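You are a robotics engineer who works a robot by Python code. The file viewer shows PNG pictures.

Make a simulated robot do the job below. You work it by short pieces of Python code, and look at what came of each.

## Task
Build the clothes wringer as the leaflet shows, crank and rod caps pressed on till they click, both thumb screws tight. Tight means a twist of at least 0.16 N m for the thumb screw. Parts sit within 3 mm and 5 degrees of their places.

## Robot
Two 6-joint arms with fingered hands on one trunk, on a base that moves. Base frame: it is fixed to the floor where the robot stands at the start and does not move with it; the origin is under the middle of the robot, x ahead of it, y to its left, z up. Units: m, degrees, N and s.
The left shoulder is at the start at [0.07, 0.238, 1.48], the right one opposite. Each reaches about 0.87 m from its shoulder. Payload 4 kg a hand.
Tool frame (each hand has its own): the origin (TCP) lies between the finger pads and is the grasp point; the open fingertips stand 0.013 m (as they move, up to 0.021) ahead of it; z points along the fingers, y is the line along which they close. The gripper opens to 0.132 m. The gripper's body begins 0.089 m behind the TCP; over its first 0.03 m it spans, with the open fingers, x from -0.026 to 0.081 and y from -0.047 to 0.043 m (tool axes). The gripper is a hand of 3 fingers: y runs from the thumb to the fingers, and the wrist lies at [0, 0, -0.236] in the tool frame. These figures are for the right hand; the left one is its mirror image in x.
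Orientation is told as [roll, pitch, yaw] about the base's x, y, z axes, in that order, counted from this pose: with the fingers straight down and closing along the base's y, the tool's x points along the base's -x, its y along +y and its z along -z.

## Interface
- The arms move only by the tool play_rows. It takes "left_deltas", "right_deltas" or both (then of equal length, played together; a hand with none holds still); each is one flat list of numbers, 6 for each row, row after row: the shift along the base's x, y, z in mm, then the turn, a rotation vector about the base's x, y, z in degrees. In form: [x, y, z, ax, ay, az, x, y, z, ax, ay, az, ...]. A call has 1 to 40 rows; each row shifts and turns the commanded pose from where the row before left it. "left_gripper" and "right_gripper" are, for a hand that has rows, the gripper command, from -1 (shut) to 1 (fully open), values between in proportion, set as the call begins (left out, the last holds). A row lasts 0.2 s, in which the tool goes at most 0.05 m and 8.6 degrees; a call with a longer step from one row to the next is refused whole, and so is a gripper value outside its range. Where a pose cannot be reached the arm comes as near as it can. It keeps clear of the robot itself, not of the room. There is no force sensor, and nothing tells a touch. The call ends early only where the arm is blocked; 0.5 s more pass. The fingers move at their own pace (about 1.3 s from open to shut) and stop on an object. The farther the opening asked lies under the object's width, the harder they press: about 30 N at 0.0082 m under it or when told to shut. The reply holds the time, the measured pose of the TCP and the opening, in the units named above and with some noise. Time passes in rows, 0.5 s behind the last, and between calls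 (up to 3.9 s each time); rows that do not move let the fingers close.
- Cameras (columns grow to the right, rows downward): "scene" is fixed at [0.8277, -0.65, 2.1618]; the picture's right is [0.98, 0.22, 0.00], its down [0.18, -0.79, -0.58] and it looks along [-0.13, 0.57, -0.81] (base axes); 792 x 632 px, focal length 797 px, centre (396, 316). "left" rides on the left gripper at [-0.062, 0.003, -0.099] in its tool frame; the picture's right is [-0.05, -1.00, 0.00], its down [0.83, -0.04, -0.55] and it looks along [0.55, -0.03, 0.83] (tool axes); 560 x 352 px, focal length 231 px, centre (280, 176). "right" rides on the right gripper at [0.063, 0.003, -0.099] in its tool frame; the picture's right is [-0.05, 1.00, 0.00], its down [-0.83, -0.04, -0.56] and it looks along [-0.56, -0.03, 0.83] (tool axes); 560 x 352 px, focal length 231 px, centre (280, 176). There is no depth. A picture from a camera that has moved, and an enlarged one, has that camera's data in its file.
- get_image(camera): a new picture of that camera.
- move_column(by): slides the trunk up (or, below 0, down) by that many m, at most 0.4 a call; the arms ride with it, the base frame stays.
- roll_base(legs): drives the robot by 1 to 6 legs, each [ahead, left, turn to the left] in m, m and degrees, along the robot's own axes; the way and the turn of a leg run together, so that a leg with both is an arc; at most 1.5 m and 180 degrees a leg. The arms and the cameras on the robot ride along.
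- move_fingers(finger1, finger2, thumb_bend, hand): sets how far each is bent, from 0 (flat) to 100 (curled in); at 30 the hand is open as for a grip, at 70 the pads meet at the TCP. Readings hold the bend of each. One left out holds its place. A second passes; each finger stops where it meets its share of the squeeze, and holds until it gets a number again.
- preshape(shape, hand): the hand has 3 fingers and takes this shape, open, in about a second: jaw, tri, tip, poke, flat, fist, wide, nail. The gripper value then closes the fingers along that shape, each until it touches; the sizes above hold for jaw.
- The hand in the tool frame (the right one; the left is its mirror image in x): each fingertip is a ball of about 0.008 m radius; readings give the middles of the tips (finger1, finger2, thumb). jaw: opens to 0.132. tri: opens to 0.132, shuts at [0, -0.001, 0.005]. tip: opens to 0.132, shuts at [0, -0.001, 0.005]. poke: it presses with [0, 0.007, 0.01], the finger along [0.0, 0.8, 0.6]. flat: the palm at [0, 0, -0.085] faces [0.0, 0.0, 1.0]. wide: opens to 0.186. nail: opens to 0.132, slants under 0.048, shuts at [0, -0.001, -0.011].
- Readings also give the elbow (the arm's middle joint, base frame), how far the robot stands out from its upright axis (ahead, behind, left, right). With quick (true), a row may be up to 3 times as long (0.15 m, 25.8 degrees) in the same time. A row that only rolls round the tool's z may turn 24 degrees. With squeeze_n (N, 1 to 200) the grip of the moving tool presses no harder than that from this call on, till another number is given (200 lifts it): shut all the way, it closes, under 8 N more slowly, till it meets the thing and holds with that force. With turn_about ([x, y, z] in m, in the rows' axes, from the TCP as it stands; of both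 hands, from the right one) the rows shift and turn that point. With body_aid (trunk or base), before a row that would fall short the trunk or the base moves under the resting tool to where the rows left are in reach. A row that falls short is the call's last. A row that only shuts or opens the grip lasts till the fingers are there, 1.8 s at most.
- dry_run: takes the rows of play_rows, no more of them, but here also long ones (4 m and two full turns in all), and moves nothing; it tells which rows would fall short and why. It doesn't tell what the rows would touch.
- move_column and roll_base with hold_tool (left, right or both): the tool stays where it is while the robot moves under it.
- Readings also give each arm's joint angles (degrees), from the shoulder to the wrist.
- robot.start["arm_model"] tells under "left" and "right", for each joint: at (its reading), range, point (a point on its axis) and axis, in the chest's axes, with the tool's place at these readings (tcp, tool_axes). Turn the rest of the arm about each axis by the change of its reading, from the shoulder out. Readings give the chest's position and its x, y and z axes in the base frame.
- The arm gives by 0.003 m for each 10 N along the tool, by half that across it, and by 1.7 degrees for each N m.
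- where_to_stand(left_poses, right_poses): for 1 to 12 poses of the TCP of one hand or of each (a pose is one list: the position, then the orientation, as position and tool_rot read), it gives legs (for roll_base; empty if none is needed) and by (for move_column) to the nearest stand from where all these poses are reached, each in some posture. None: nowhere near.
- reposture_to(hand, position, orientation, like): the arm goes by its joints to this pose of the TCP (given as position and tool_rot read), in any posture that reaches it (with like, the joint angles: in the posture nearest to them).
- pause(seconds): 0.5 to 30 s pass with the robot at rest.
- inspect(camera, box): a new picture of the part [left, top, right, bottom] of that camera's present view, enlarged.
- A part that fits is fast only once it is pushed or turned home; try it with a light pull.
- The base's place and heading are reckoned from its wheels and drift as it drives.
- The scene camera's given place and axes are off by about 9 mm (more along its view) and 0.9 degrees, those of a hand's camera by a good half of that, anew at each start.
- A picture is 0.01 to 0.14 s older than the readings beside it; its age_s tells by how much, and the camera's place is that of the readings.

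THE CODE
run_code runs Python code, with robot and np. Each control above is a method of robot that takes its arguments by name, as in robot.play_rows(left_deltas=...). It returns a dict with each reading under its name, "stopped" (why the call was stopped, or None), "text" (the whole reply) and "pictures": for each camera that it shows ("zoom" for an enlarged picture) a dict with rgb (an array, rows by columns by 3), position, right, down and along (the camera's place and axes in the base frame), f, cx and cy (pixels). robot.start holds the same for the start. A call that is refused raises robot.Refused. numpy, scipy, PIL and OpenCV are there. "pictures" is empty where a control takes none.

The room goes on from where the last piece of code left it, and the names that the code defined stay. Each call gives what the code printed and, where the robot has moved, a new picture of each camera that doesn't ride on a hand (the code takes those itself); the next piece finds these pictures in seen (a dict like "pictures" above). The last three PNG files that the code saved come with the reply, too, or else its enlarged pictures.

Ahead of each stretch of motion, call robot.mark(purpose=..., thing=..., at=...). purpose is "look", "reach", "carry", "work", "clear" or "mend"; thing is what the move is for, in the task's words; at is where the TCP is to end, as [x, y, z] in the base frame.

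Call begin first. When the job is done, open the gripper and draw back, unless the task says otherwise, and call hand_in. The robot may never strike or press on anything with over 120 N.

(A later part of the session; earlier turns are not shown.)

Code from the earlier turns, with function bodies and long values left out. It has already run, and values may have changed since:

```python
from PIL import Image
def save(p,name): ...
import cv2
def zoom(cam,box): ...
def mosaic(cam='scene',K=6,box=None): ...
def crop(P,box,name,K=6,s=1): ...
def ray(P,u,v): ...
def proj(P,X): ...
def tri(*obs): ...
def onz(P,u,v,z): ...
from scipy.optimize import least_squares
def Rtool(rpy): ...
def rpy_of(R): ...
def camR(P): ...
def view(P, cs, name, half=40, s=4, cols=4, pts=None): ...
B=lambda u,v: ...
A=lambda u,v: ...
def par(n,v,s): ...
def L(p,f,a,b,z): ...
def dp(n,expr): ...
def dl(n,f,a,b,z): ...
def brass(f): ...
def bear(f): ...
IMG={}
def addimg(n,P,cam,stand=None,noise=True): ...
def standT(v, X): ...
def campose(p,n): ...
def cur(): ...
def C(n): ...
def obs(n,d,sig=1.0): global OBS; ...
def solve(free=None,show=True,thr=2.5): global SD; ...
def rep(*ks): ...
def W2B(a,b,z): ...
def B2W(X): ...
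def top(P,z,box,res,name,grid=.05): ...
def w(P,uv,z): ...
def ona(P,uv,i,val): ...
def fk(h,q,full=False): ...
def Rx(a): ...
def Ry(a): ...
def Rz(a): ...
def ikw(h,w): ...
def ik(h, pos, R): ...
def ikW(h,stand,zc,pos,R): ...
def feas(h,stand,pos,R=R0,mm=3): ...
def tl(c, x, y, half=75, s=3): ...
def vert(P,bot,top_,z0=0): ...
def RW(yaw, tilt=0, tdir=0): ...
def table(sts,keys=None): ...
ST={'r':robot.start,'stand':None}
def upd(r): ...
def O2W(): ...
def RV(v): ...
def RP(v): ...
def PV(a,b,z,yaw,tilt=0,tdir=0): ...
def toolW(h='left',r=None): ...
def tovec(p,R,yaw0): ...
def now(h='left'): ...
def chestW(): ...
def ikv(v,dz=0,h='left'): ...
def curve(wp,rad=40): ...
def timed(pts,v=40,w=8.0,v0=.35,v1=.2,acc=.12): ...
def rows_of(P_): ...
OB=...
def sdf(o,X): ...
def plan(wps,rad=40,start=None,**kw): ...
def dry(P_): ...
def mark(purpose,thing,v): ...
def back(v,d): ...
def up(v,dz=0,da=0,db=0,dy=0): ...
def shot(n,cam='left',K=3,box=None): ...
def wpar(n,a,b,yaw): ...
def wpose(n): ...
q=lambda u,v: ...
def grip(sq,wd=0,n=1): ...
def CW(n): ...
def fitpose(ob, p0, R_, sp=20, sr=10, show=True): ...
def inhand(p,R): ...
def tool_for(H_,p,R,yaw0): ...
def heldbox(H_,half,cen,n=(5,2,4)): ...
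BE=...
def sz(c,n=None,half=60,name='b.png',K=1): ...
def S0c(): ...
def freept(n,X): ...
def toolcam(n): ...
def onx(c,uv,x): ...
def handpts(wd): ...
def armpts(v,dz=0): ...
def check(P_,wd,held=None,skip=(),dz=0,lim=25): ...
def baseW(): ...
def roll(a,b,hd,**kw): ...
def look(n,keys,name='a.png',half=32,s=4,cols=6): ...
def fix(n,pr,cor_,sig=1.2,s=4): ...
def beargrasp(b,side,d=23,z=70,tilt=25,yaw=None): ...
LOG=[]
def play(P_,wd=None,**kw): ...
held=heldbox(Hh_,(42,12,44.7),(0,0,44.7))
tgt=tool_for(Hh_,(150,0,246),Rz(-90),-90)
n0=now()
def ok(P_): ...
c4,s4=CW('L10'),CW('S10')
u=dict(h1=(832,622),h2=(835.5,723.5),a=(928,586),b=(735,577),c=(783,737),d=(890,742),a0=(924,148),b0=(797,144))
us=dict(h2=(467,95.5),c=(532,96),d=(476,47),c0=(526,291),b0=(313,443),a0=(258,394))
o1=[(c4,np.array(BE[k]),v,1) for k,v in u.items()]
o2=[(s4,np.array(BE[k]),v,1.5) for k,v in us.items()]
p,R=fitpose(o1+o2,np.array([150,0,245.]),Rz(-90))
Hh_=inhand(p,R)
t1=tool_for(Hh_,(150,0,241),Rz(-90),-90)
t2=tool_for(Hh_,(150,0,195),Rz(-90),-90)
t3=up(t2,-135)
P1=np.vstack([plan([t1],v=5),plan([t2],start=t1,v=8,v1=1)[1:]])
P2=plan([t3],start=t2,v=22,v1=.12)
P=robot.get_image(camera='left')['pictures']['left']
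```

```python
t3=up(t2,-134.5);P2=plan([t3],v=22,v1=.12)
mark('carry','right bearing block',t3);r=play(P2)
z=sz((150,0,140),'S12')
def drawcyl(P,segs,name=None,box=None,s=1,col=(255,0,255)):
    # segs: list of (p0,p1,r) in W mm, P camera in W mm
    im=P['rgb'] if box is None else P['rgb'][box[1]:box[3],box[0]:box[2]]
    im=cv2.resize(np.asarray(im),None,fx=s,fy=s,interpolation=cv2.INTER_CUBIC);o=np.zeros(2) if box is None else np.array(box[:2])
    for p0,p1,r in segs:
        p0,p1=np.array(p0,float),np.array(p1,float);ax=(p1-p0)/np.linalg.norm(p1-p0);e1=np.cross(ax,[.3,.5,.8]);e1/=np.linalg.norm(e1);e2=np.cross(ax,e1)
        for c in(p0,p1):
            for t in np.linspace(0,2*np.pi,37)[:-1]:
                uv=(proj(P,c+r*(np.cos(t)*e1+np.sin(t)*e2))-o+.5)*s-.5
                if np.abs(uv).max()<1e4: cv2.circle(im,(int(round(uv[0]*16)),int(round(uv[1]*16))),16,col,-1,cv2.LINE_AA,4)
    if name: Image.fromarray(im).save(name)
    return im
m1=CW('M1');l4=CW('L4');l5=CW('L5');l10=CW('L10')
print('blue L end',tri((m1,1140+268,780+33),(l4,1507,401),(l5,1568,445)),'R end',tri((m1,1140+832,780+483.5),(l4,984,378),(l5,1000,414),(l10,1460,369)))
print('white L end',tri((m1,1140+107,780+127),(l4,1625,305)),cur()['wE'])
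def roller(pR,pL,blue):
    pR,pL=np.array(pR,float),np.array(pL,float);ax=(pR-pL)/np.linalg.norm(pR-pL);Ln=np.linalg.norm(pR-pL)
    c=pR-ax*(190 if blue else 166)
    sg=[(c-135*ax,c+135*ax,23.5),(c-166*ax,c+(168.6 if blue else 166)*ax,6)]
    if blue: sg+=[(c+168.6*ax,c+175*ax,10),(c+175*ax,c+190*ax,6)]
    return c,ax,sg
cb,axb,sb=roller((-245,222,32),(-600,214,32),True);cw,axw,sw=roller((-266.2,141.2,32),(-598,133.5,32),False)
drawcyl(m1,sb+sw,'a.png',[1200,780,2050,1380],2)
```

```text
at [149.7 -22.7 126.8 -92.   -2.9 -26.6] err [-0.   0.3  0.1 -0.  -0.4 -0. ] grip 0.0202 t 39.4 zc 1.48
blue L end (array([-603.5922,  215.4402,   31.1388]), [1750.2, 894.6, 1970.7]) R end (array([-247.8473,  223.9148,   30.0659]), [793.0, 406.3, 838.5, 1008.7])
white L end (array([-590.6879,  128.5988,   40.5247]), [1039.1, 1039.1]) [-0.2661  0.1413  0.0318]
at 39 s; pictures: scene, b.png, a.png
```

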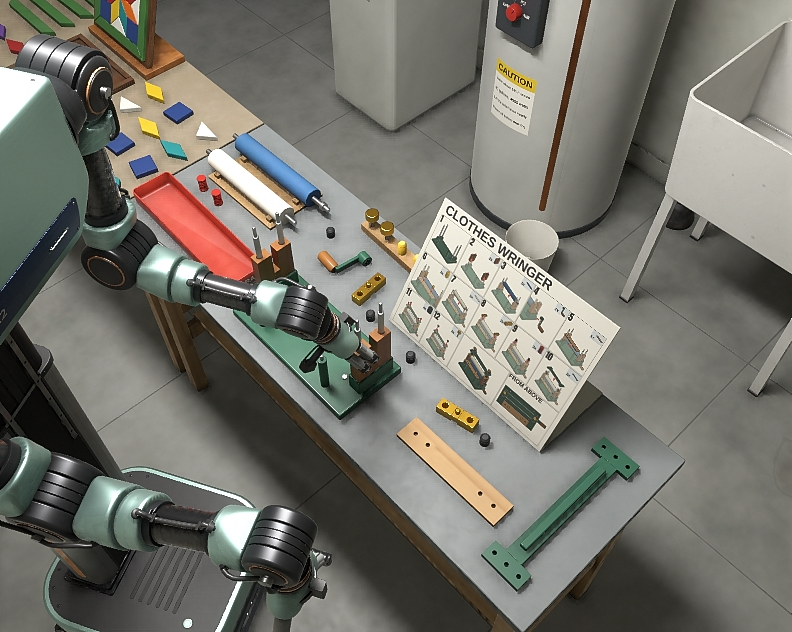

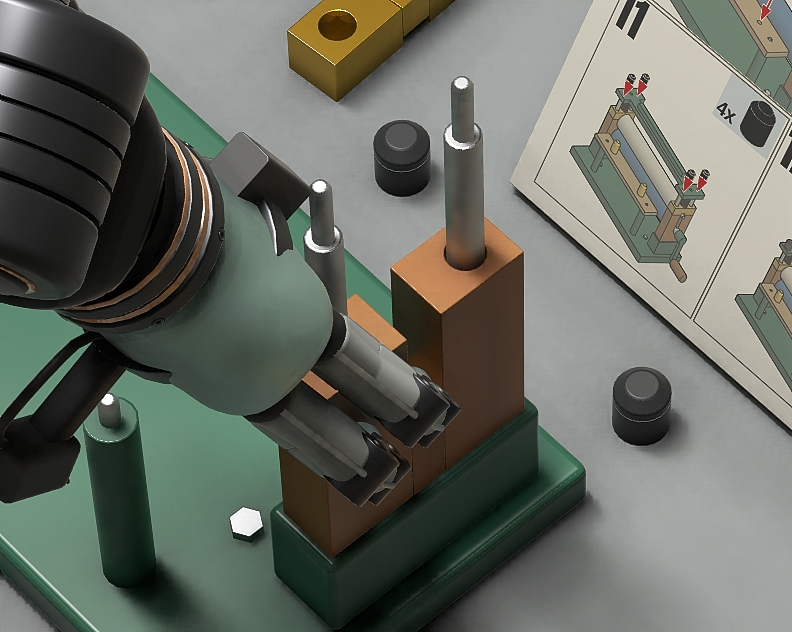

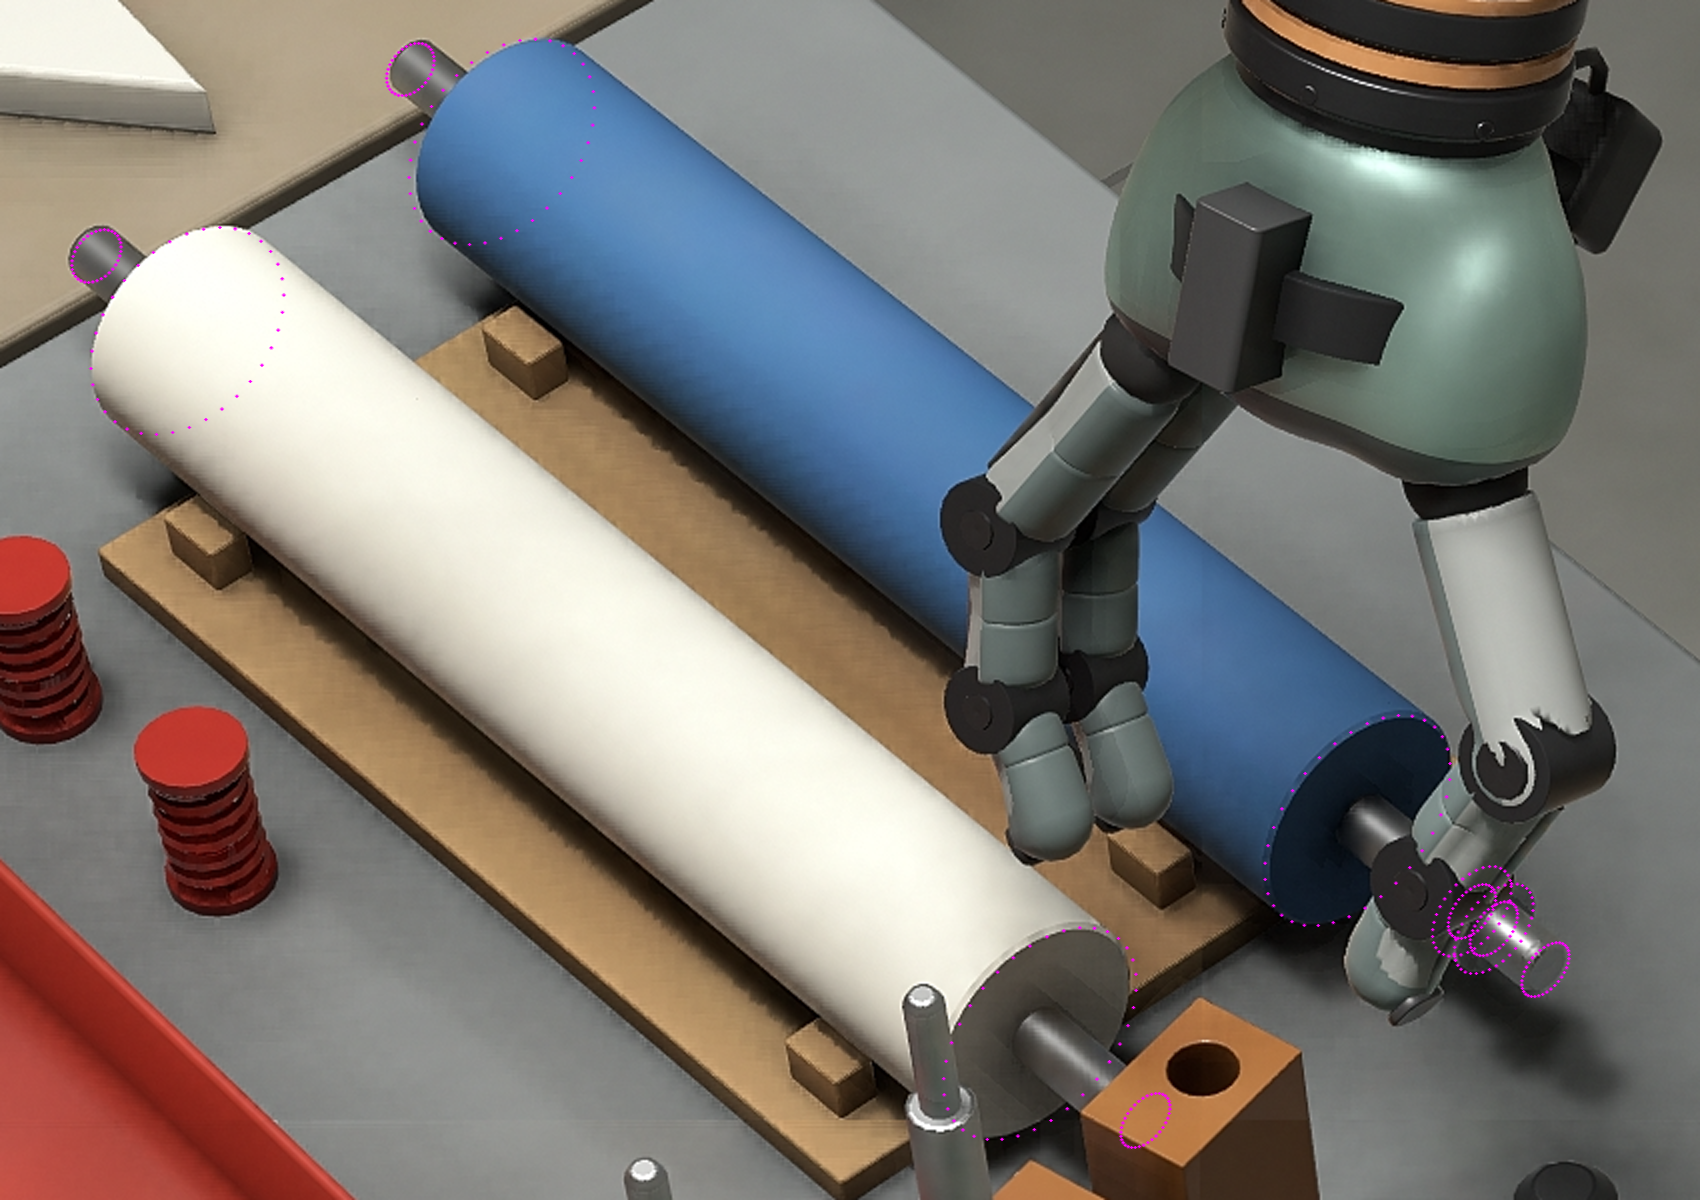

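```python
OB['bR']=((150,0,105),(42,12,45),90);OB['blue']=((-434.5,218,31.5),(134,23.5,23.5),1.3);OB['white']=((-432,137.4,31.5),(134,23.5,23.5),1.3)
def hcyl(name,c,half,r,yaw): OB[name]=['h',np.array(c,float),half,r,yaw]
_sdf=sdf
def sdf(o,X):
    if isinstance(o,list):
        d=(X-o[1])@Rz(o[4]);d=np.stack([np.abs(d[:,0])-o[2],np.hypot(d[:,1],d[:,2])-o[3]],1);return np.linalg.norm(np.maximum(d,0),axis=1)+np.minimum(d.max(1),0)
    return _sdf(o,X)
hcyl('blue',(-434.5,218,31.5),134,23.5,1.3);hcyl('white',(-432,137.4,31.5),134,23.5,1.3)
for tilt in(0,6,12):
  for dz in(-.1,-.12,-.14,-.16,-.18):
    print(tilt,dz,[ (None if q is None else q.round(0)) for q,m in [ikv(PV(-431,218,z,-178.7,tilt,-88.7),dz) for z in(32,60)]])
for tilt in(0,6,12):
  g=PV(-431,218,32,-178.7,tilt,-88.7);check(plan([g],start=up(g,60)),64,dz=-.14)
```

```text
0 -0.1 [None, array([-29.,  64.,  25., 109., -57., 164.])]
0 -0.12 [array([-20.,  62.,  17., 103., -59., 160.]), array([-43.,  69.,  35., 122., -53., 167.])]
0 -0.14 [array([-38.,  67.,  32., 117., -54., 167.]), array([-58.,  76.,  42., 137., -48., 166.])]
0 -0.16 [array([-52.,  73.,  39., 130., -50., 167.]), array([-87.,  88.,  47., 176., -43., 152.])]
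0 -0.18 [array([-71.,  81.,  45., 153., -45., 162.]), None]
6 -0.1 [array([-33.,  62.,  30., 112., -46., 165.]), array([-50.,  69.,  42., 126., -41., 168.])]
6 -0.12 [array([-45.,  67.,  39., 122., -43., 168.]), array([-63.,  75.,  48., 143., -37., 165.])]
6 -0.14 [array([-58.,  72.,  45., 135., -38., 167.]), array([ -92.,   89.,   52., -170.,  -33.,  143.])]
6 -0.16 [array([-75.,  81.,  51., 160., -34., 158.]), None]
6 -0.18 [None, None]
12 -0.1 [array([-47.,  64.,  43., 122., -33., 167.]), array([-63.,  72.,  51., 141., -27., 164.])]
12 -0.12 [array([-58.,  69.,  49., 134., -29., 166.]), array([-80.,  81.,  56., 173., -23., 148.])]
12 -0.14 [array([-72.,  77.,  54., 156., -24., 157.]), None]
12 -0.16 [None, None]
12 -0.18 [None, None]
rows 4 clear {'blue': (7, 3.3, 24), 'white': (6, 4.0, 2), 'table': (18, 4.0, 0)} | joint margin -99.0 at 0 None q7 [None, 167, 167]
rows 4 clear {'blue': (7, 3.3, 0), 'white': (4, 4.0, 14), 'table': (14, 4.0, 0)} | joint margin -99.0 at 0 None q7 [None, 152, 167]
rows 4 clear {'blue': (6, 3.0, 0), 'white': (0, 4.0, 15), 'table': (10, 4.0, 0)} | joint margin -99.0 at 0 None q7 [None, None, 157]
at 39 s; pictures: none, as the robot has not moved
```

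```python
n0=now();pre=PV(-431,218.2,162,1.3)
P1=np.vstack([[n0],plan([back(n0,55),PV(60,-45,205,-70,8,-90),PV(-70,110,205,-35),PV(-300,195,178,-8),pre],rad=[40,70,110,100],v=45)])
check(P1,64,skip=['bR']);print([None if q is None else q.round(0).tolist() for q,m in map(ikv,P1[-8:])]);print(ok(P1))
```

```text
rows 21 clear {'rodRF': (-11, 4.0, 0)} | joint margin -99.0 at 12 None q7 [-28, 40, -15]
[None, None, None, None, [-57.0, 76.0, 53.0, 127.0, -42.0, -4.0], [-47.0, 71.0, 44.0, 120.0, -48.0, -7.0], [-38.0, 67.0, 35.0, 115.0, -53.0, -11.0], [-30.0, 65.0, 26.0, 110.0, -57.0, -15.0]]
left hand would fall short: row 12, 13, 14, 15, 16, 17, 18, 19, 20, 21 (row 12: the arm can't take that pose from this posture; short by 0.036 m and 5.0 degrees; another posture of the arm reaches the last pose; with body_aid the robot looks for a place from which the rows are in reach)
left fingertips at the last pose, as now bent (base frame): [[0.275, 0.697, 0.94], [0.254, 0.71, 0.94], [0.245, 0.674, 0.941]]
False
at 39 s; pictures: scene
```

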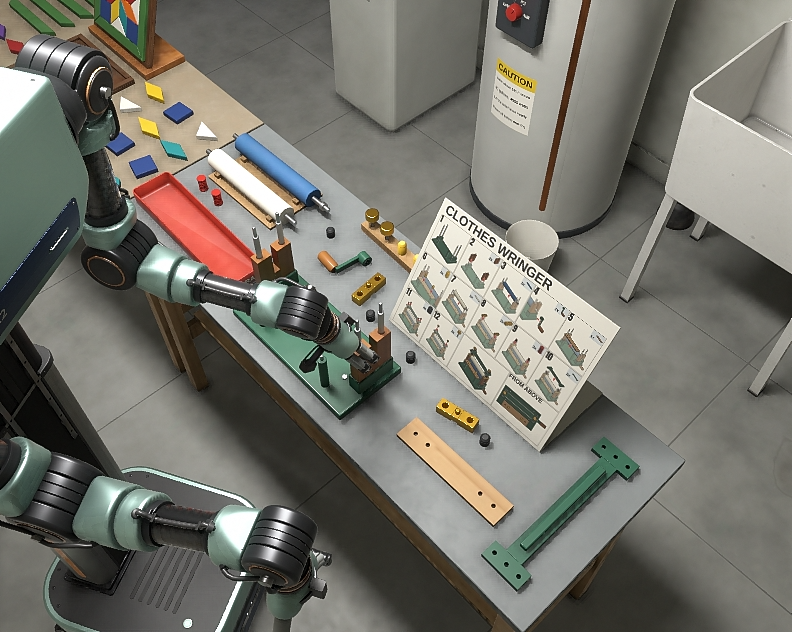

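```python
def hmap(as_,bs,dz=0,mm=2):
    print('      ',' '.join('%7d'%a for a in as_))
    for b in bs:
        row=[]
        for a in as_:
            zs=[z for z in np.arange(0,420,5) if (lambda q,m:q is not None and min(q[0]+62,76-q[1],q[1]+20,q[2]-20,141-q[2],q[4]+113)>0)(*ikv(PV(a,b,z,0),dz))]
            row.append('%3d-%3d'%(min(zs),max(zs)) if zs else '      .')
        print('%5d '%b,' '.join(row))
hmap(range(-500,451,50),range(300,-101,-50))
```

```text
-500    -450    -400    -350    -300    -250    -200    -150    -100     -50       0      50     100     150     200     250     300     350     400     450
  300        .       .       . 245-260 205-250 185-255 170-275 165-310 170-395 180-415 205-415 240-415 295-415       .       .       .       .       .       .       .
  250        . 235-245 180-215 145-200 120-190 100-195  90-210  85-240  90-285 100-375 115-415 140-415 175-410 230-415 315-415       .       .       .       .       .
  200  205-220 145-190 105-170  75-155  55-155  40-160  30-170  25-195  30-230  35-290  50-415  75-415 100-375 140-375 195-400 280-415       .       .       .       .
  150  130-165  85-140  50-130  25-125   5-125   0-130   0-145   0-165   0-200   0-250   0-340  20-415  45-355  80-340 125-350 185-385 275-415       .       .       .
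  100   75-120  35-105   5- 95   0- 95   0-105   0-115   0-130   0-150   0-180   0-230   0-305   0-415   0-335  30-310  70-315 120-340 190-385 300-415       .       .
   50   35- 85   0- 75   0- 70   0- 75   0- 85   0-100   0-120   0-140   0-175   0-220   0-290   0-415   0-310   0-285  30-290  75-310 135-345 215-405 370-415       .
    0    5- 60   0- 50   0- 45   0- 55   0- 65   0- 85   0-115   0-140   0-175   0-220   0-295   0-415   0-275   0-260   0-265  40-285  95-315 165-365 270-415       .
  -50    0- 40   0- 30   0- 30   0- 35   0- 50   0- 75   0-110   0-150   0-185   0-235   0-315   0-300   0-250   0-245   0-250  15-270  65-300 125-340 215-405 400-415
 -100    0- 20   0- 10   0- 10   0- 20   0- 40   0- 65   0-105   0-155   0-210   0-265   0-305   0-250   0-235   0-235   0-245   0-265  40-290 100-325 180-380 315-415
at 39 s; pictures: none, as the robot has not moved
```

```python
P1=np.vstack([[n0],plan([back(n0,60),PV(110,-85,195,-80,16,-90),PV(0,-10,195,-55,3,-90),PV(-50,170,190,-35),PV(-260,255,168,-12),pre],rad=[30,60,90,120,120],v=45)])
check(P1,60,skip=['bR']);print([None if q is None else q.round(0).tolist() for q,m in map(ikv,P1[-12:])]);print(ok(P1))
```

```text
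rows 23 clear {'rodRF': (2, 1.0, 47)} | joint margin -2.6 at 23 [-30.  65.  26. 110. -57. -15.] q7 [-28, 23, -15]
[[-17.0, 60.0, 89.0, 59.0, -72.0, 23.0], [-18.0, 63.0, 82.0, 65.0, -69.0, 21.0], [-20.0, 66.0, 76.0, 71.0, -64.0, 19.0], [-23.0, 68.0, 70.0, 78.0, -61.0, 16.0], [-26.0, 69.0, 64.0, 84.0, -57.0, 13.0], [-29.0, 70.0, 58.0, 91.0, -55.0, 8.0], [-32.0, 70.0, 51.0, 98.0, -54.0, 4.0], [-34.0, 69.0, 45.0, 103.0, -53.0, -1.0], [-35.0, 68.0, 40.0, 108.0, -53.0, -6.0], [-35.0, 67.0, 35.0, 110.0, -54.0, -10.0], [-33.0, 66.0, 30.0, 111.0, -55.0, -13.0], [-30.0, 65.0, 26.0, 110.0, -57.0, -15.0]]
True
at 39 s; pictures: scene
```

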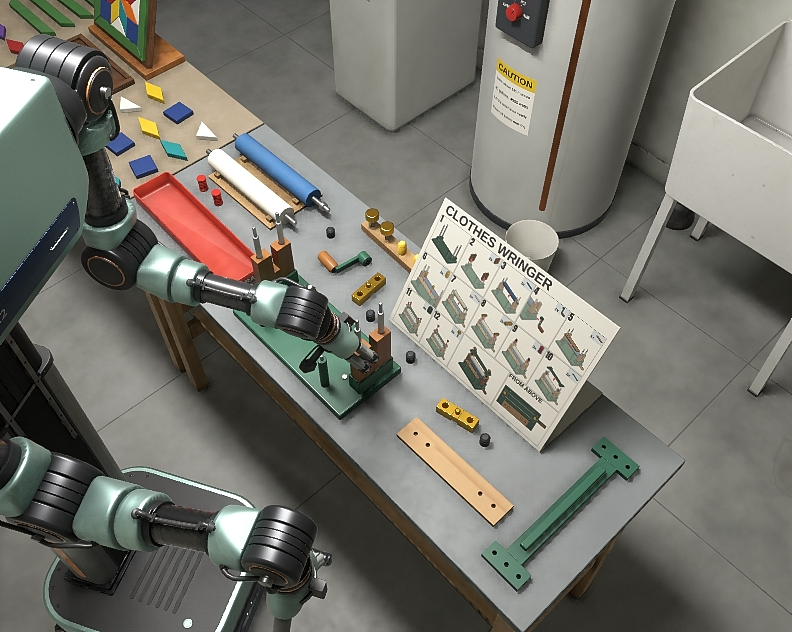

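```python
e=up(back(n0,62),0,-5,-14)
P1=np.vstack([[n0],plan([back(n0,35),e],v=30,v1=.5)]);check(P1,60,skip=['bR'])
P2=plan([PV(90,-80,195,-80,16,-90),PV(0,-10,195,-55,3,-90),PV(-50,170,190,-35),PV(-260,255,168,-12),pre],start=e,rad=[50,90,120,120],v=45);check(P2,64)
mark('clear','right bearing block',e);r=play(P1,wd=64)
P2=plan([PV(90,-80,195,-80,16,-90),PV(0,-10,195,-55,3,-90),PV(-50,170,190,-35),PV(-260,255,168,-12),pre],rad=[50,90,120,120],v=45)
if ok(P2):
    mark('reach','blue roller',pre);r=play(P2)
    P=shot('L13');save(P,'a.png');print(r['left_joint angles'])
```

```text
rows 5 clear {'rodRF': (2, 1.0, 47)} | joint margin 9.7 at 5 [-11. -13. 108. -34. -79. -35.] q7 [-28, -31, -35]
rows 21 clear {'rodRF': (12, 2.3, 0)} | joint margin -2.6 at 21 [-30.  65.  26. 110. -57. -15.] q7 [-35, 21, -15]
at [145.3 -53.9 170.6 -91.8  -2.7 -26.4] err [  3.6  10.6 -11.6   0.1   0.2   0.2] grip 0.0632 t 41.9 zc 1.48
at [-433.   219.9  162.7    0.9    0.1    0. ] err [-2.   1.7  0.7 -0.4  0.1  0. ] grip 0.0632 t 47.2 zc 1.4805
[-31.2, 65.2, 0.0, 26.4, 111.4, -56.4, -16.0]
at 47 s; pictures: scene, a.png
```

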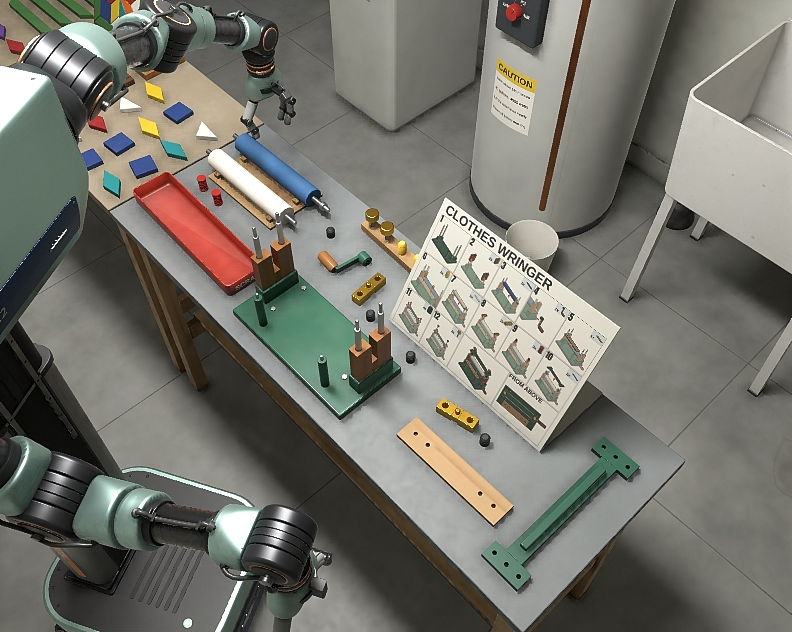

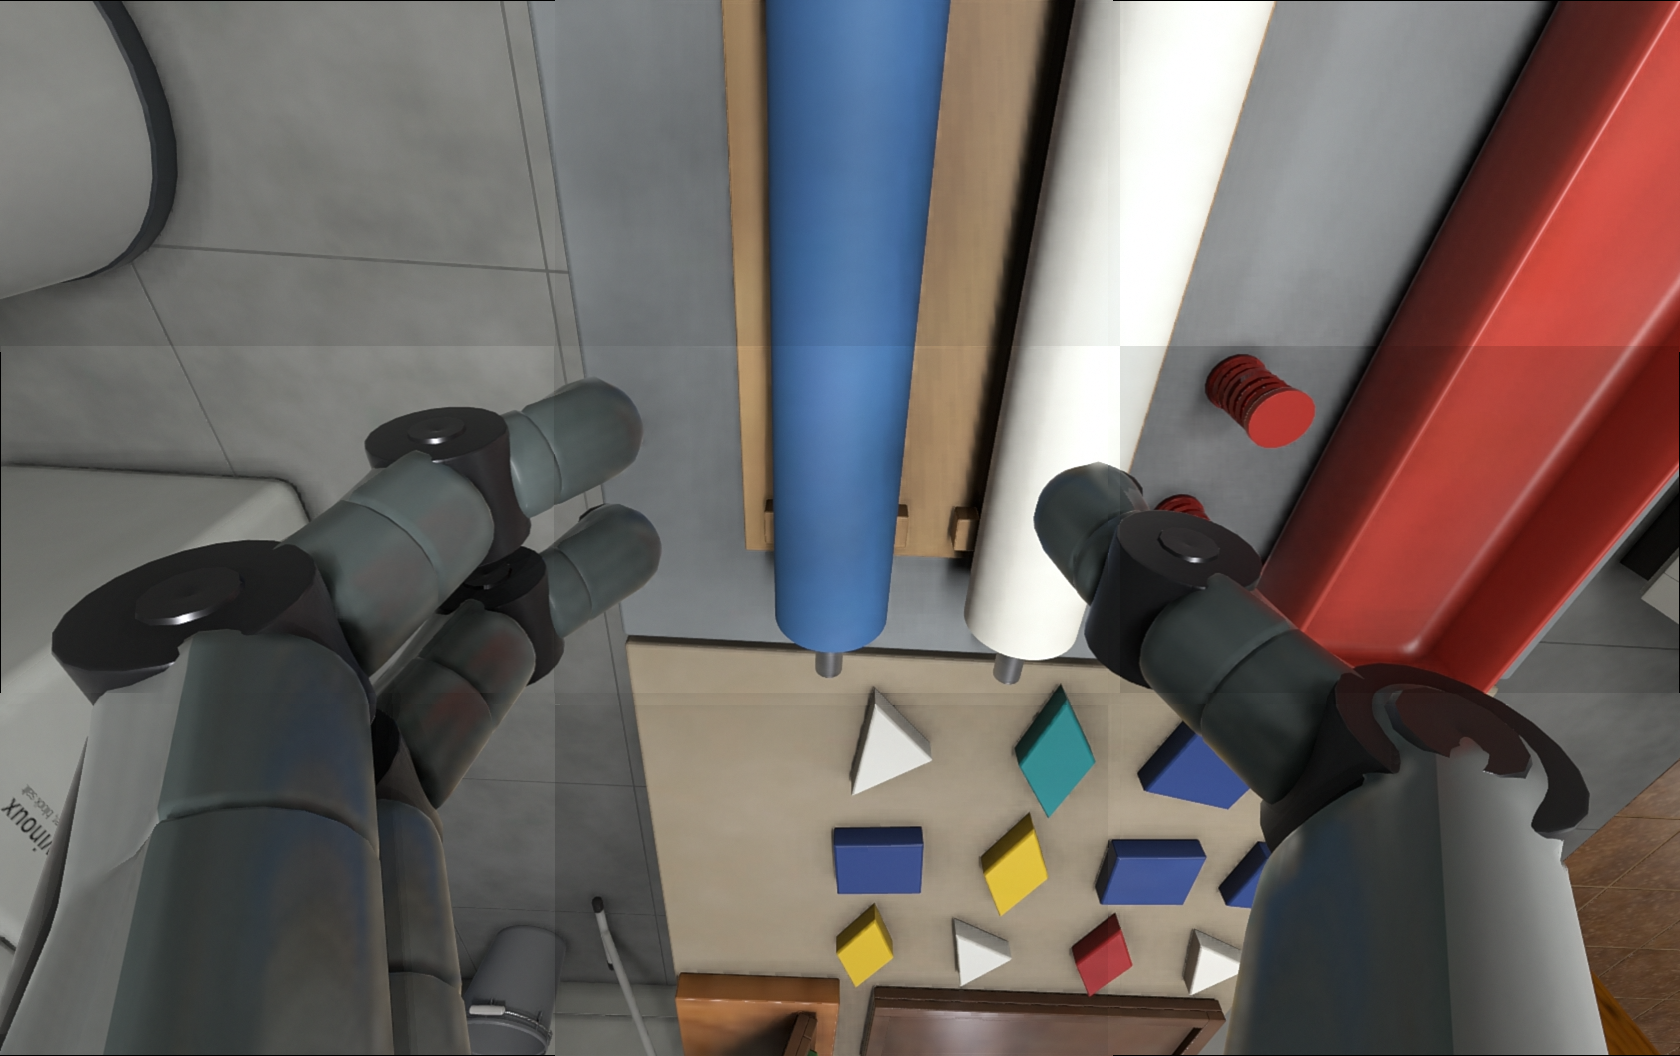

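```python
print(LOG[-2]['r1']['text'][:300]);print([l for l in LOG[-2]['r1']['text'].split('\n') if 'short' in l or 'row' in l])
obs('L13',dict(sp2=(1282,418)),1.5);solve();rep('n_L13','st1')
cb,axb,sb=roller((-246,222.5,31.5),(-601,214.3,31.5),True)
drawcyl(CW('L13'),sb+sw+[((-465,66,0),(-465,66,35),11)],'a.png',[650,0,1400,750],2);print(now(),cur()['sp2'])
z=sz((0,0,130),'S13',name='b.png')
```

```text
time: 41.9
left_position: [0.5723, 0.1373, 0.9539]
left_tool_rot: [2.0, 26.5, -126.1]
left_grip_width: 0.0632
left_shape: jaw
left_bend: [51.0, 51.0, 51.0]
left_fingertips: [[-0.0116, 0.0403, 0.0055], [0.0119, 0.0383, 0.0053], [0.0006, -0.0412, 0.0041]]
left_joint angles: [-9.9, -10.9, 0.0, 105.7, -
["left hand out of reach, approached as far as the arm can: row 5 (row 5: the arm would meet the robot's body; short by 0.016 m and 0.0 degrees)"]
rms 0.5 n 195
n_L13 [ 0. -0. -0.  0.  0. -0.] +- [0.3 0.3 0.3 1.  1.  1. ]
st1 [ 2.4 -2.5  0.4] +- [0.5 0.5 1. ]
[-432.9289  220.      162.8582    0.9244    0.1       0.0016] [-0.4666  0.0649]
at 47 s; pictures: a.png, b.png
```

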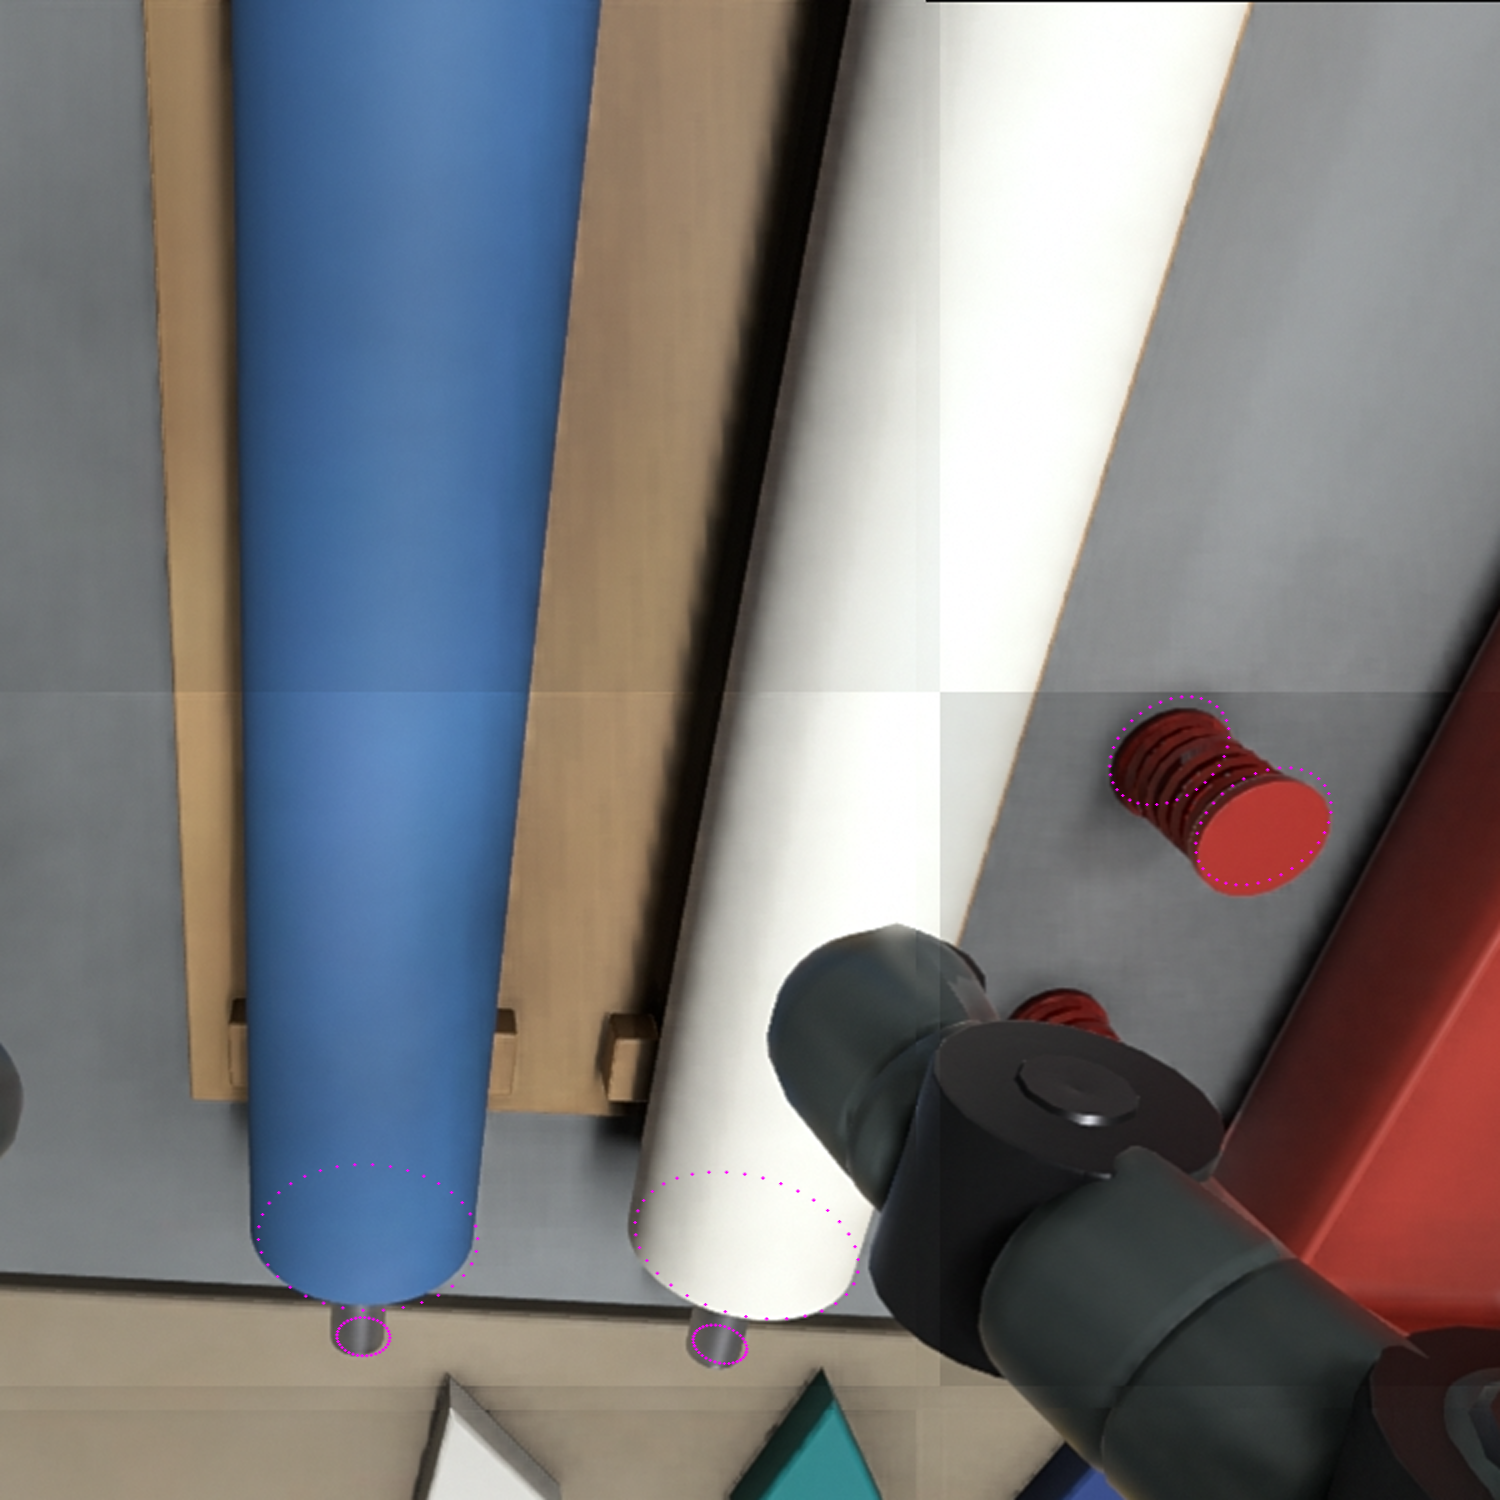

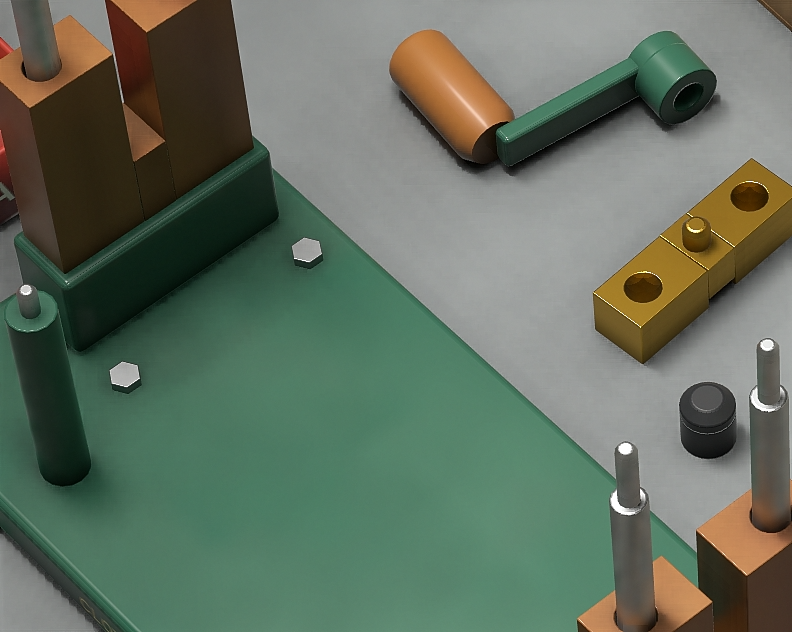

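```python
def col(by):
    r=upd(robot.move_column(by=round(float(by),4)));print('col',round(by,4),now().round(1),'zc',r['chest position'][2],'t',r['time']);return r
mark('reach','blue roller',up(now(),-130));r=col(-.130)
P=shot('L14');r=grip(30)
P=shot('L15');save(P,'a.png');z=sz((-400,218,40),'S15')
```

```text
col -0.13 [-433.1  219.6   34.1    1.3    0.1    0.1] zc 1.3504 t 49.3
grip 0.0434 [57.0, 57.0, 57.0] [[-0.0115, 0.0291, 0.0045], [0.0125, 0.0293, 0.0055], [0.0, -0.0299, 0.0044]] t 50.6 [-432.   220.3   33.4    1.3    0.1    0.2]
at 51 s; pictures: scene, a.png, b.png
```

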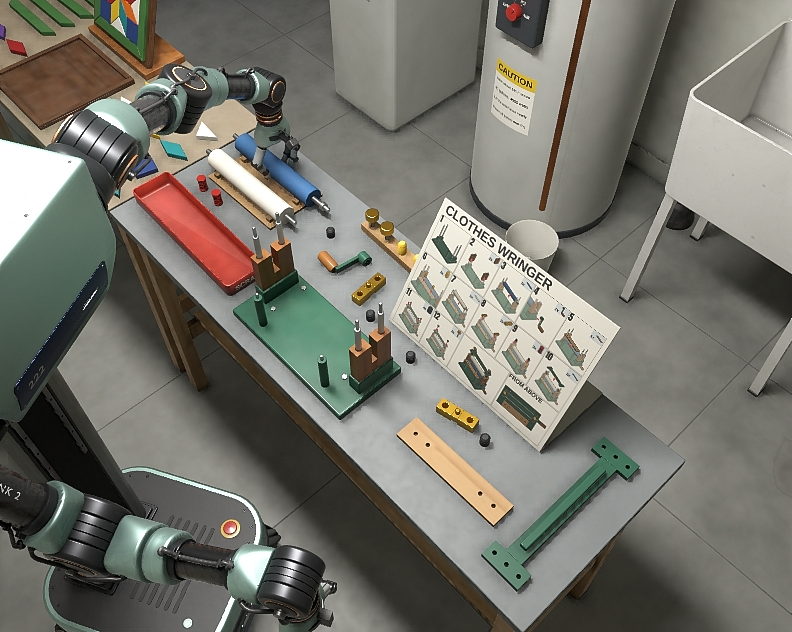

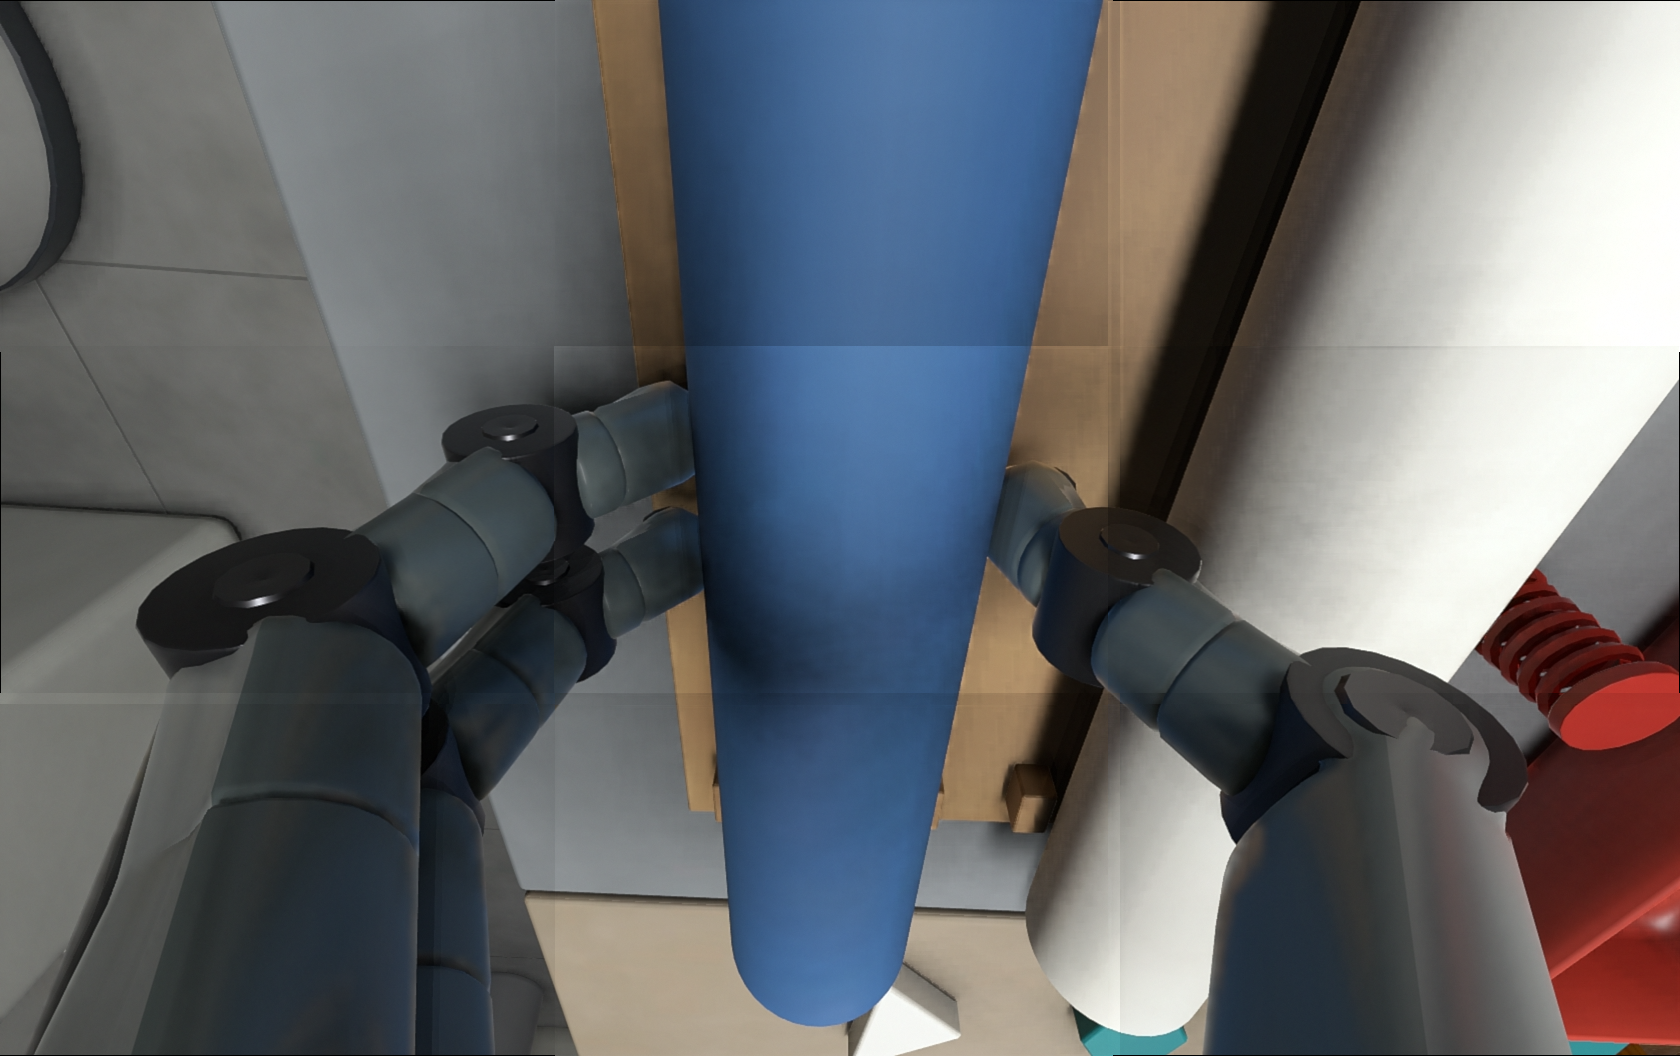

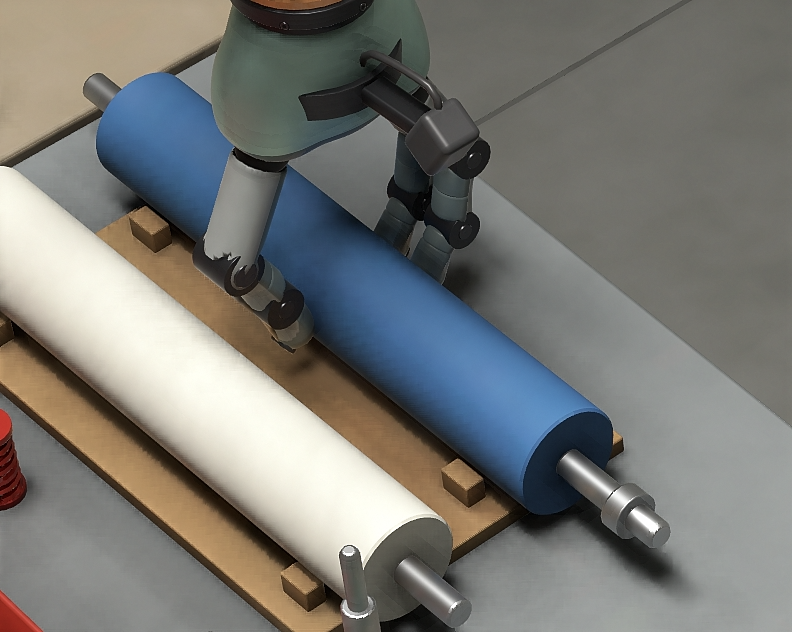

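```python
mark('carry','blue roller',up(now(),143));r=col(.143)
from scipy.ndimage import map_coordinates
def perp(ax):
    e1=np.cross(ax,[.31,.52,.79]);e1/=np.linalg.norm(e1);return e1,np.cross(ax,e1)
def samples(model,camo,step=2.5):
    X=[];T_=[]
    for m in model:
        if m[0]=='cyl':
            p0,p1,r=np.array(m[1],float),np.array(m[2],float),m[3];Ln=np.linalg.norm(p1-p0);ax=(p1-p0)/Ln;v=camo-p0;v=v-ax*(v@ax);d=np.linalg.norm(v)
            if d<=r: continue
            v/=d;w_=np.cross(ax,v);n=int(min(40,max(3,Ln/step*1.5)))
            for sg in(1,-1):
                o=r*(r/d*v+sg*np.sqrt(1-(r/d)**2)*w_)
                for t in np.linspace(.06,.94,n): X.append(p0+ax*Ln*t+o);T_.append(ax)
        elif m[0]=='circ':
            c,ax,r=np.array(m[1],float),np.array(m[2],float),m[3];e1,e2=perp(ax)
            for t in np.linspace(0,2*np.pi,33)[:-1]: X.append(c+r*(np.cos(t)*e1+np.sin(t)*e2));T_.append(-np.sin(t)*e1+np.cos(t)*e2)
        elif m[0]=='line':
            p0,p1=np.array(m[1],float),np.array(m[2],float);Ln=np.linalg.norm(p1-p0)
            for t in np.linspace(.08,.92,int(min(20,max(3,Ln/step)))): X.append(p0+(p1-p0)*t);T_.append((p1-p0)/Ln)
    return np.array(X),np.array(T_)
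def msdf(model,X):
    D=np.full(len(X),1e3)
    for m in model:
        if m[0] in('cyl','scyl'):
            p0,p1,r=np.array(m[1],float),np.array(m[2],float),m[3];Ln=np.linalg.norm(p1-p0);ax=(p1-p0)/Ln;t=(X-p0)@ax
            D=np.minimum(D,np.maximum(np.abs(t-Ln/2)-Ln/2,np.linalg.norm(X-p0-t[:,None]*ax,axis=1)-r))
        elif m[0]=='box': D=np.minimum(D,(np.abs(X-m[1])-m[2]).max(1))
    return D
def boxm(c,h,edges=True):
    c,h=np.array(c,float),np.array(h,float);out=[('box',c,h)]
    if edges:
      for i in range(3):
        j,k=(i+1)%3,(i+2)%3
        for sj in(1,-1):
            for sk in(1,-1):
                p=c.copy();p[j]+=sj*h[j];p[k]+=sk*h[k];e_=np.eye(3)[i]*h[i];out.append(('line',p-e_,p+e_))
    return out
def visible(model,X,p,R,cam,hand=True,occ=()):
    o=R.T@(cam['position']-p);d=o-X;dist=np.linalg.norm(d,axis=1);d/=dist[:,None];vis=np.ones(len(X),bool)
    ts=np.r_[np.arange(.7,12,1.),np.arange(12,330,3.)]
    Y=(X[:,None]+d[:,None]*np.minimum(ts[None,:],dist[:,None]-25)[...,None]).reshape(-1,3)
    vis&=(msdf(model,Y).reshape(len(X),-1).min(1)>-.25);YW=Y@R.T+p
    for n in occ: vis&=sdf(OB[n],YW).reshape(len(X),-1).min(1)>.5
    if hand is not False:
        r_=hand if isinstance(hand,dict) else ST['r'];tp,tR=toolW('left',r_);H_=handpts(r_['left_grip_width']*1000)[:-4];Hc=H_[:,:3]@tR.T+tp*1000
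        XW=X@R.T+p;dW=d@R.T;rel=Hc[None]-XW[:,None];t=np.clip((rel*dW[:,None]).sum(-1),0,dist[:,None]);dd=np.linalg.norm(rel-t[...,None]*dW[:,None],axis=-1)-H_[:,3]
        if cam['f']<2000: dd=dd[:,:36]
        vis&=dd.min(1)>.8
    return vis
def efit(model,names,p0,R_,sp=(5,5,5),sr=(5,5,5),rng=(10,6,3,2),occ=(),hand=True,draw='a.png',pad=25,size=800,wts=None,quiet=False):
    cams=[CW(n) for n in names];p0=np.array(p0,float);x=np.zeros(6);sp=np.ones(3)*sp;sr=np.ones(3)*sr
    ims=[cv2.GaussianBlur(np.sqrt(np.asarray(c['rgb']).astype(np.float32)+8)*16,(0,0),.8) for c in cams];data=[]
    for it,rg in enumerate(rng):
        p,R=p0+x[:3],RV(x[3:])@R_;data=[]
        for n,c,im in zip(names,cams,ims):
            X,T_=samples(model,R.T@(c['position']-p));v=visible(model,X,p,R,c,IMG[n].get('r',True) if hand else False,occ);XW=X@R.T+p
            uv=proj(c,XW);v&=(uv[:,0]>rg+2)&(uv[:,1]>rg+2)&(uv[:,0]<im.shape[1]-rg-3)&(uv[:,1]<im.shape[0]-rg-3)&((XW-c['position'])@c['along']>10)
            X,T_,uv,XW=X[v],T_[v],uv[v],XW[v]
            if len(X)==0: data.append((c,X,uv,uv,np.zeros(0)));continue
            t=proj(c,XW+.05*T_@R.T)-uv;t/=np.linalg.norm(t,axis=1)[:,None];nn=np.stack([-t[:,1],t[:,0]],1);ss=np.arange(-rg-1,rg+1.01,.25)
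            prof=0
            for k in(-1.5,0,1.5):
                G_=uv[:,None]+nn[:,None]*ss[None,:,None]+k*t[:,None];prof=prof+np.stack([map_coordinates(im[...,ch],[G_[...,1],G_[...,0]],order=1,mode='nearest') for ch in range(3)],-1)/3
            g_=np.linalg.norm(prof[:,4:]-prof[:,:-4],axis=-1);sm=ss[2:-2];k=(g_*np.exp(-.5*(sm/(rg*1.0))**2)).argmax(1);st=g_[np.arange(len(k)),k]
            for _ in range(6):
                kk=np.clip(k[:,None]+[-1,0,1],0,len(sm)-1);k=kk[np.arange(len(k)),np.take_along_axis(g_,kk,1).argmax(1)]
            wgt=np.clip((st-3)/8,0,1)*(np.abs(sm[k])<rg+.3)*(wts[n] if wts else 1);data.append((c,X,uv+nn*sm[k][:,None],nn,wgt))
        def f(x):
            R=RV(x[3:])@R_;return np.concatenate([((proj(c,X@R.T+p0+x[:3])-e_)*nn).sum(1)*wg/1.5 for c,X,e_,nn,wg in data if len(X)]+[x[:3]/sp*.3,x[3:]/sr*.3])
        s=least_squares(f,x,loss='cauchy',f_scale=max(.6,rg/5));x=s.x
    p,R=p0+x[:3],RV(x[3:])@R_
    if len(rng) and not quiet: print('fit',p.round(2),'rot',x[3:].round(2),'sd',np.sqrt(np.diag(np.linalg.inv(s.jac.T@s.jac))).round(2),'med px',[(int((wg>.3).sum()),round(float(np.median(np.abs(((proj(c,X@R.T+p)-e_)*nn).sum(1))[wg>.3])),2)) for c,X,e_,nn,wg in data if (wg>.3).any()])
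    if draw:
        tiles=[]
        for n,c in zip(names,cams):
            X,_=samples(model,R.T@(c['position']-p));X=X[visible(model,X,p,R,c,IMG[n].get('r',True) if hand else False,occ)];XW=X@R.T+p;uv=proj(c,XW[(XW-c['position'])@c['along']>10]);H_,W_=c['rgb'].shape[:2]
            uv=uv[(uv[:,0]>0)&(uv[:,1]>0)&(uv[:,0]<W_)&(uv[:,1]<H_)]
            if not len(uv): continue
            cen=(uv.min(0)+uv.max(0))/2;hs=(uv.max(0)-uv.min(0)).max()/2+pad;k=size/(2*hs);M=np.array([[k,0,size/2-k*cen[0]],[0,k,size/2-k*cen[1]]])
            t=cv2.warpAffine(np.asarray(c['rgb']),M,(size,size),flags=cv2.INTER_CUBIC)
            for a in uv@M[:,:2].T+M[:,2]: cv2.circle(t,(int(a[0]*16),int(a[1]*16)),20,(255,0,255),-1,cv2.LINE_AA,4)
            tiles.append(t)
        if tiles: Image.fromarray(np.hstack(tiles)).save(draw)
    return p,R
def rollm(blue,r=23.8):
    m=[('cyl',(-133,0,0),(133,0,0),r),('circ',(-133,0,0),(1,0,0),r),('circ',(133,0,0),(1,0,0),r),('cyl',(-165,0,0),(-134,0,0),6),('circ',(-165,0,0),(1,0,0),6)]
    if blue: return m+[('cyl',(134,0,0),(168,0,0),6),('cyl',(168,0,0),(174,0,0),10),('circ',(168,0,0),(1,0,0),10),('circ',(174,0,0),(1,0,0),10),('cyl',(174,0,0),(188,0,0),6),('circ',(189,0,0),(1,0,0),4.8)]
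    return m+[('cyl',(134,0,0),(165,0,0),6),('circ',(166,0,0),(1,0,0),5)]
_sz=sz
def sz(c,n=None,name='b.png'):
    z=_sz(c,n,name=name);IMG[n]['r']=ST['r'];return z
IMG['S15']['r']=IMG['L15']['r']
p,R=efit(rollm(True),['L15','S15'],(-435,219,32),Rz(1.3),sr=(.01,3,3),draw='b.png',size=900)
tp,tR=toolW('left',IMG['L15']['r']);Hh_=(tR.T@(p-tp*1000),tR.T@R);print(Hh_[0])
P=shot('L16');z=sz((-420,218,177),'S16',None)
tp,tR=toolW();p,R=efit(rollm(True),['L16','S16'],tp*1000+tR@Hh_[0],tR@Hh_[1],sr=(.01,3,3),size=900);print(inhand(p,R)[0],R[:,0])
```

```text
col 0.143 [-433.8  221.7  175.2    1.3    0.1    0.2] zc 1.4934 t 52.9
fit [-433.97  218.53   31.87] rot [-0.   -0.04 -0.14] sd [0.19 0.04 0.1  0.03 0.06 0.04] med px [(73, 0.58), (231, 0.49)]
[ 1.9894 -1.69    1.4965]
fit [-434.62  218.77  172.31] rot [ 0.   -0.26  0.08] sd [0.18 0.04 0.1  0.03 0.04 0.03] med px [(74, 0.33), (229, 0.48)]
[ 0.9206 -2.9274  2.8578] [0.9998 0.0216 0.0052]
at 53 s; pictures: scene, b.png, a.png
```

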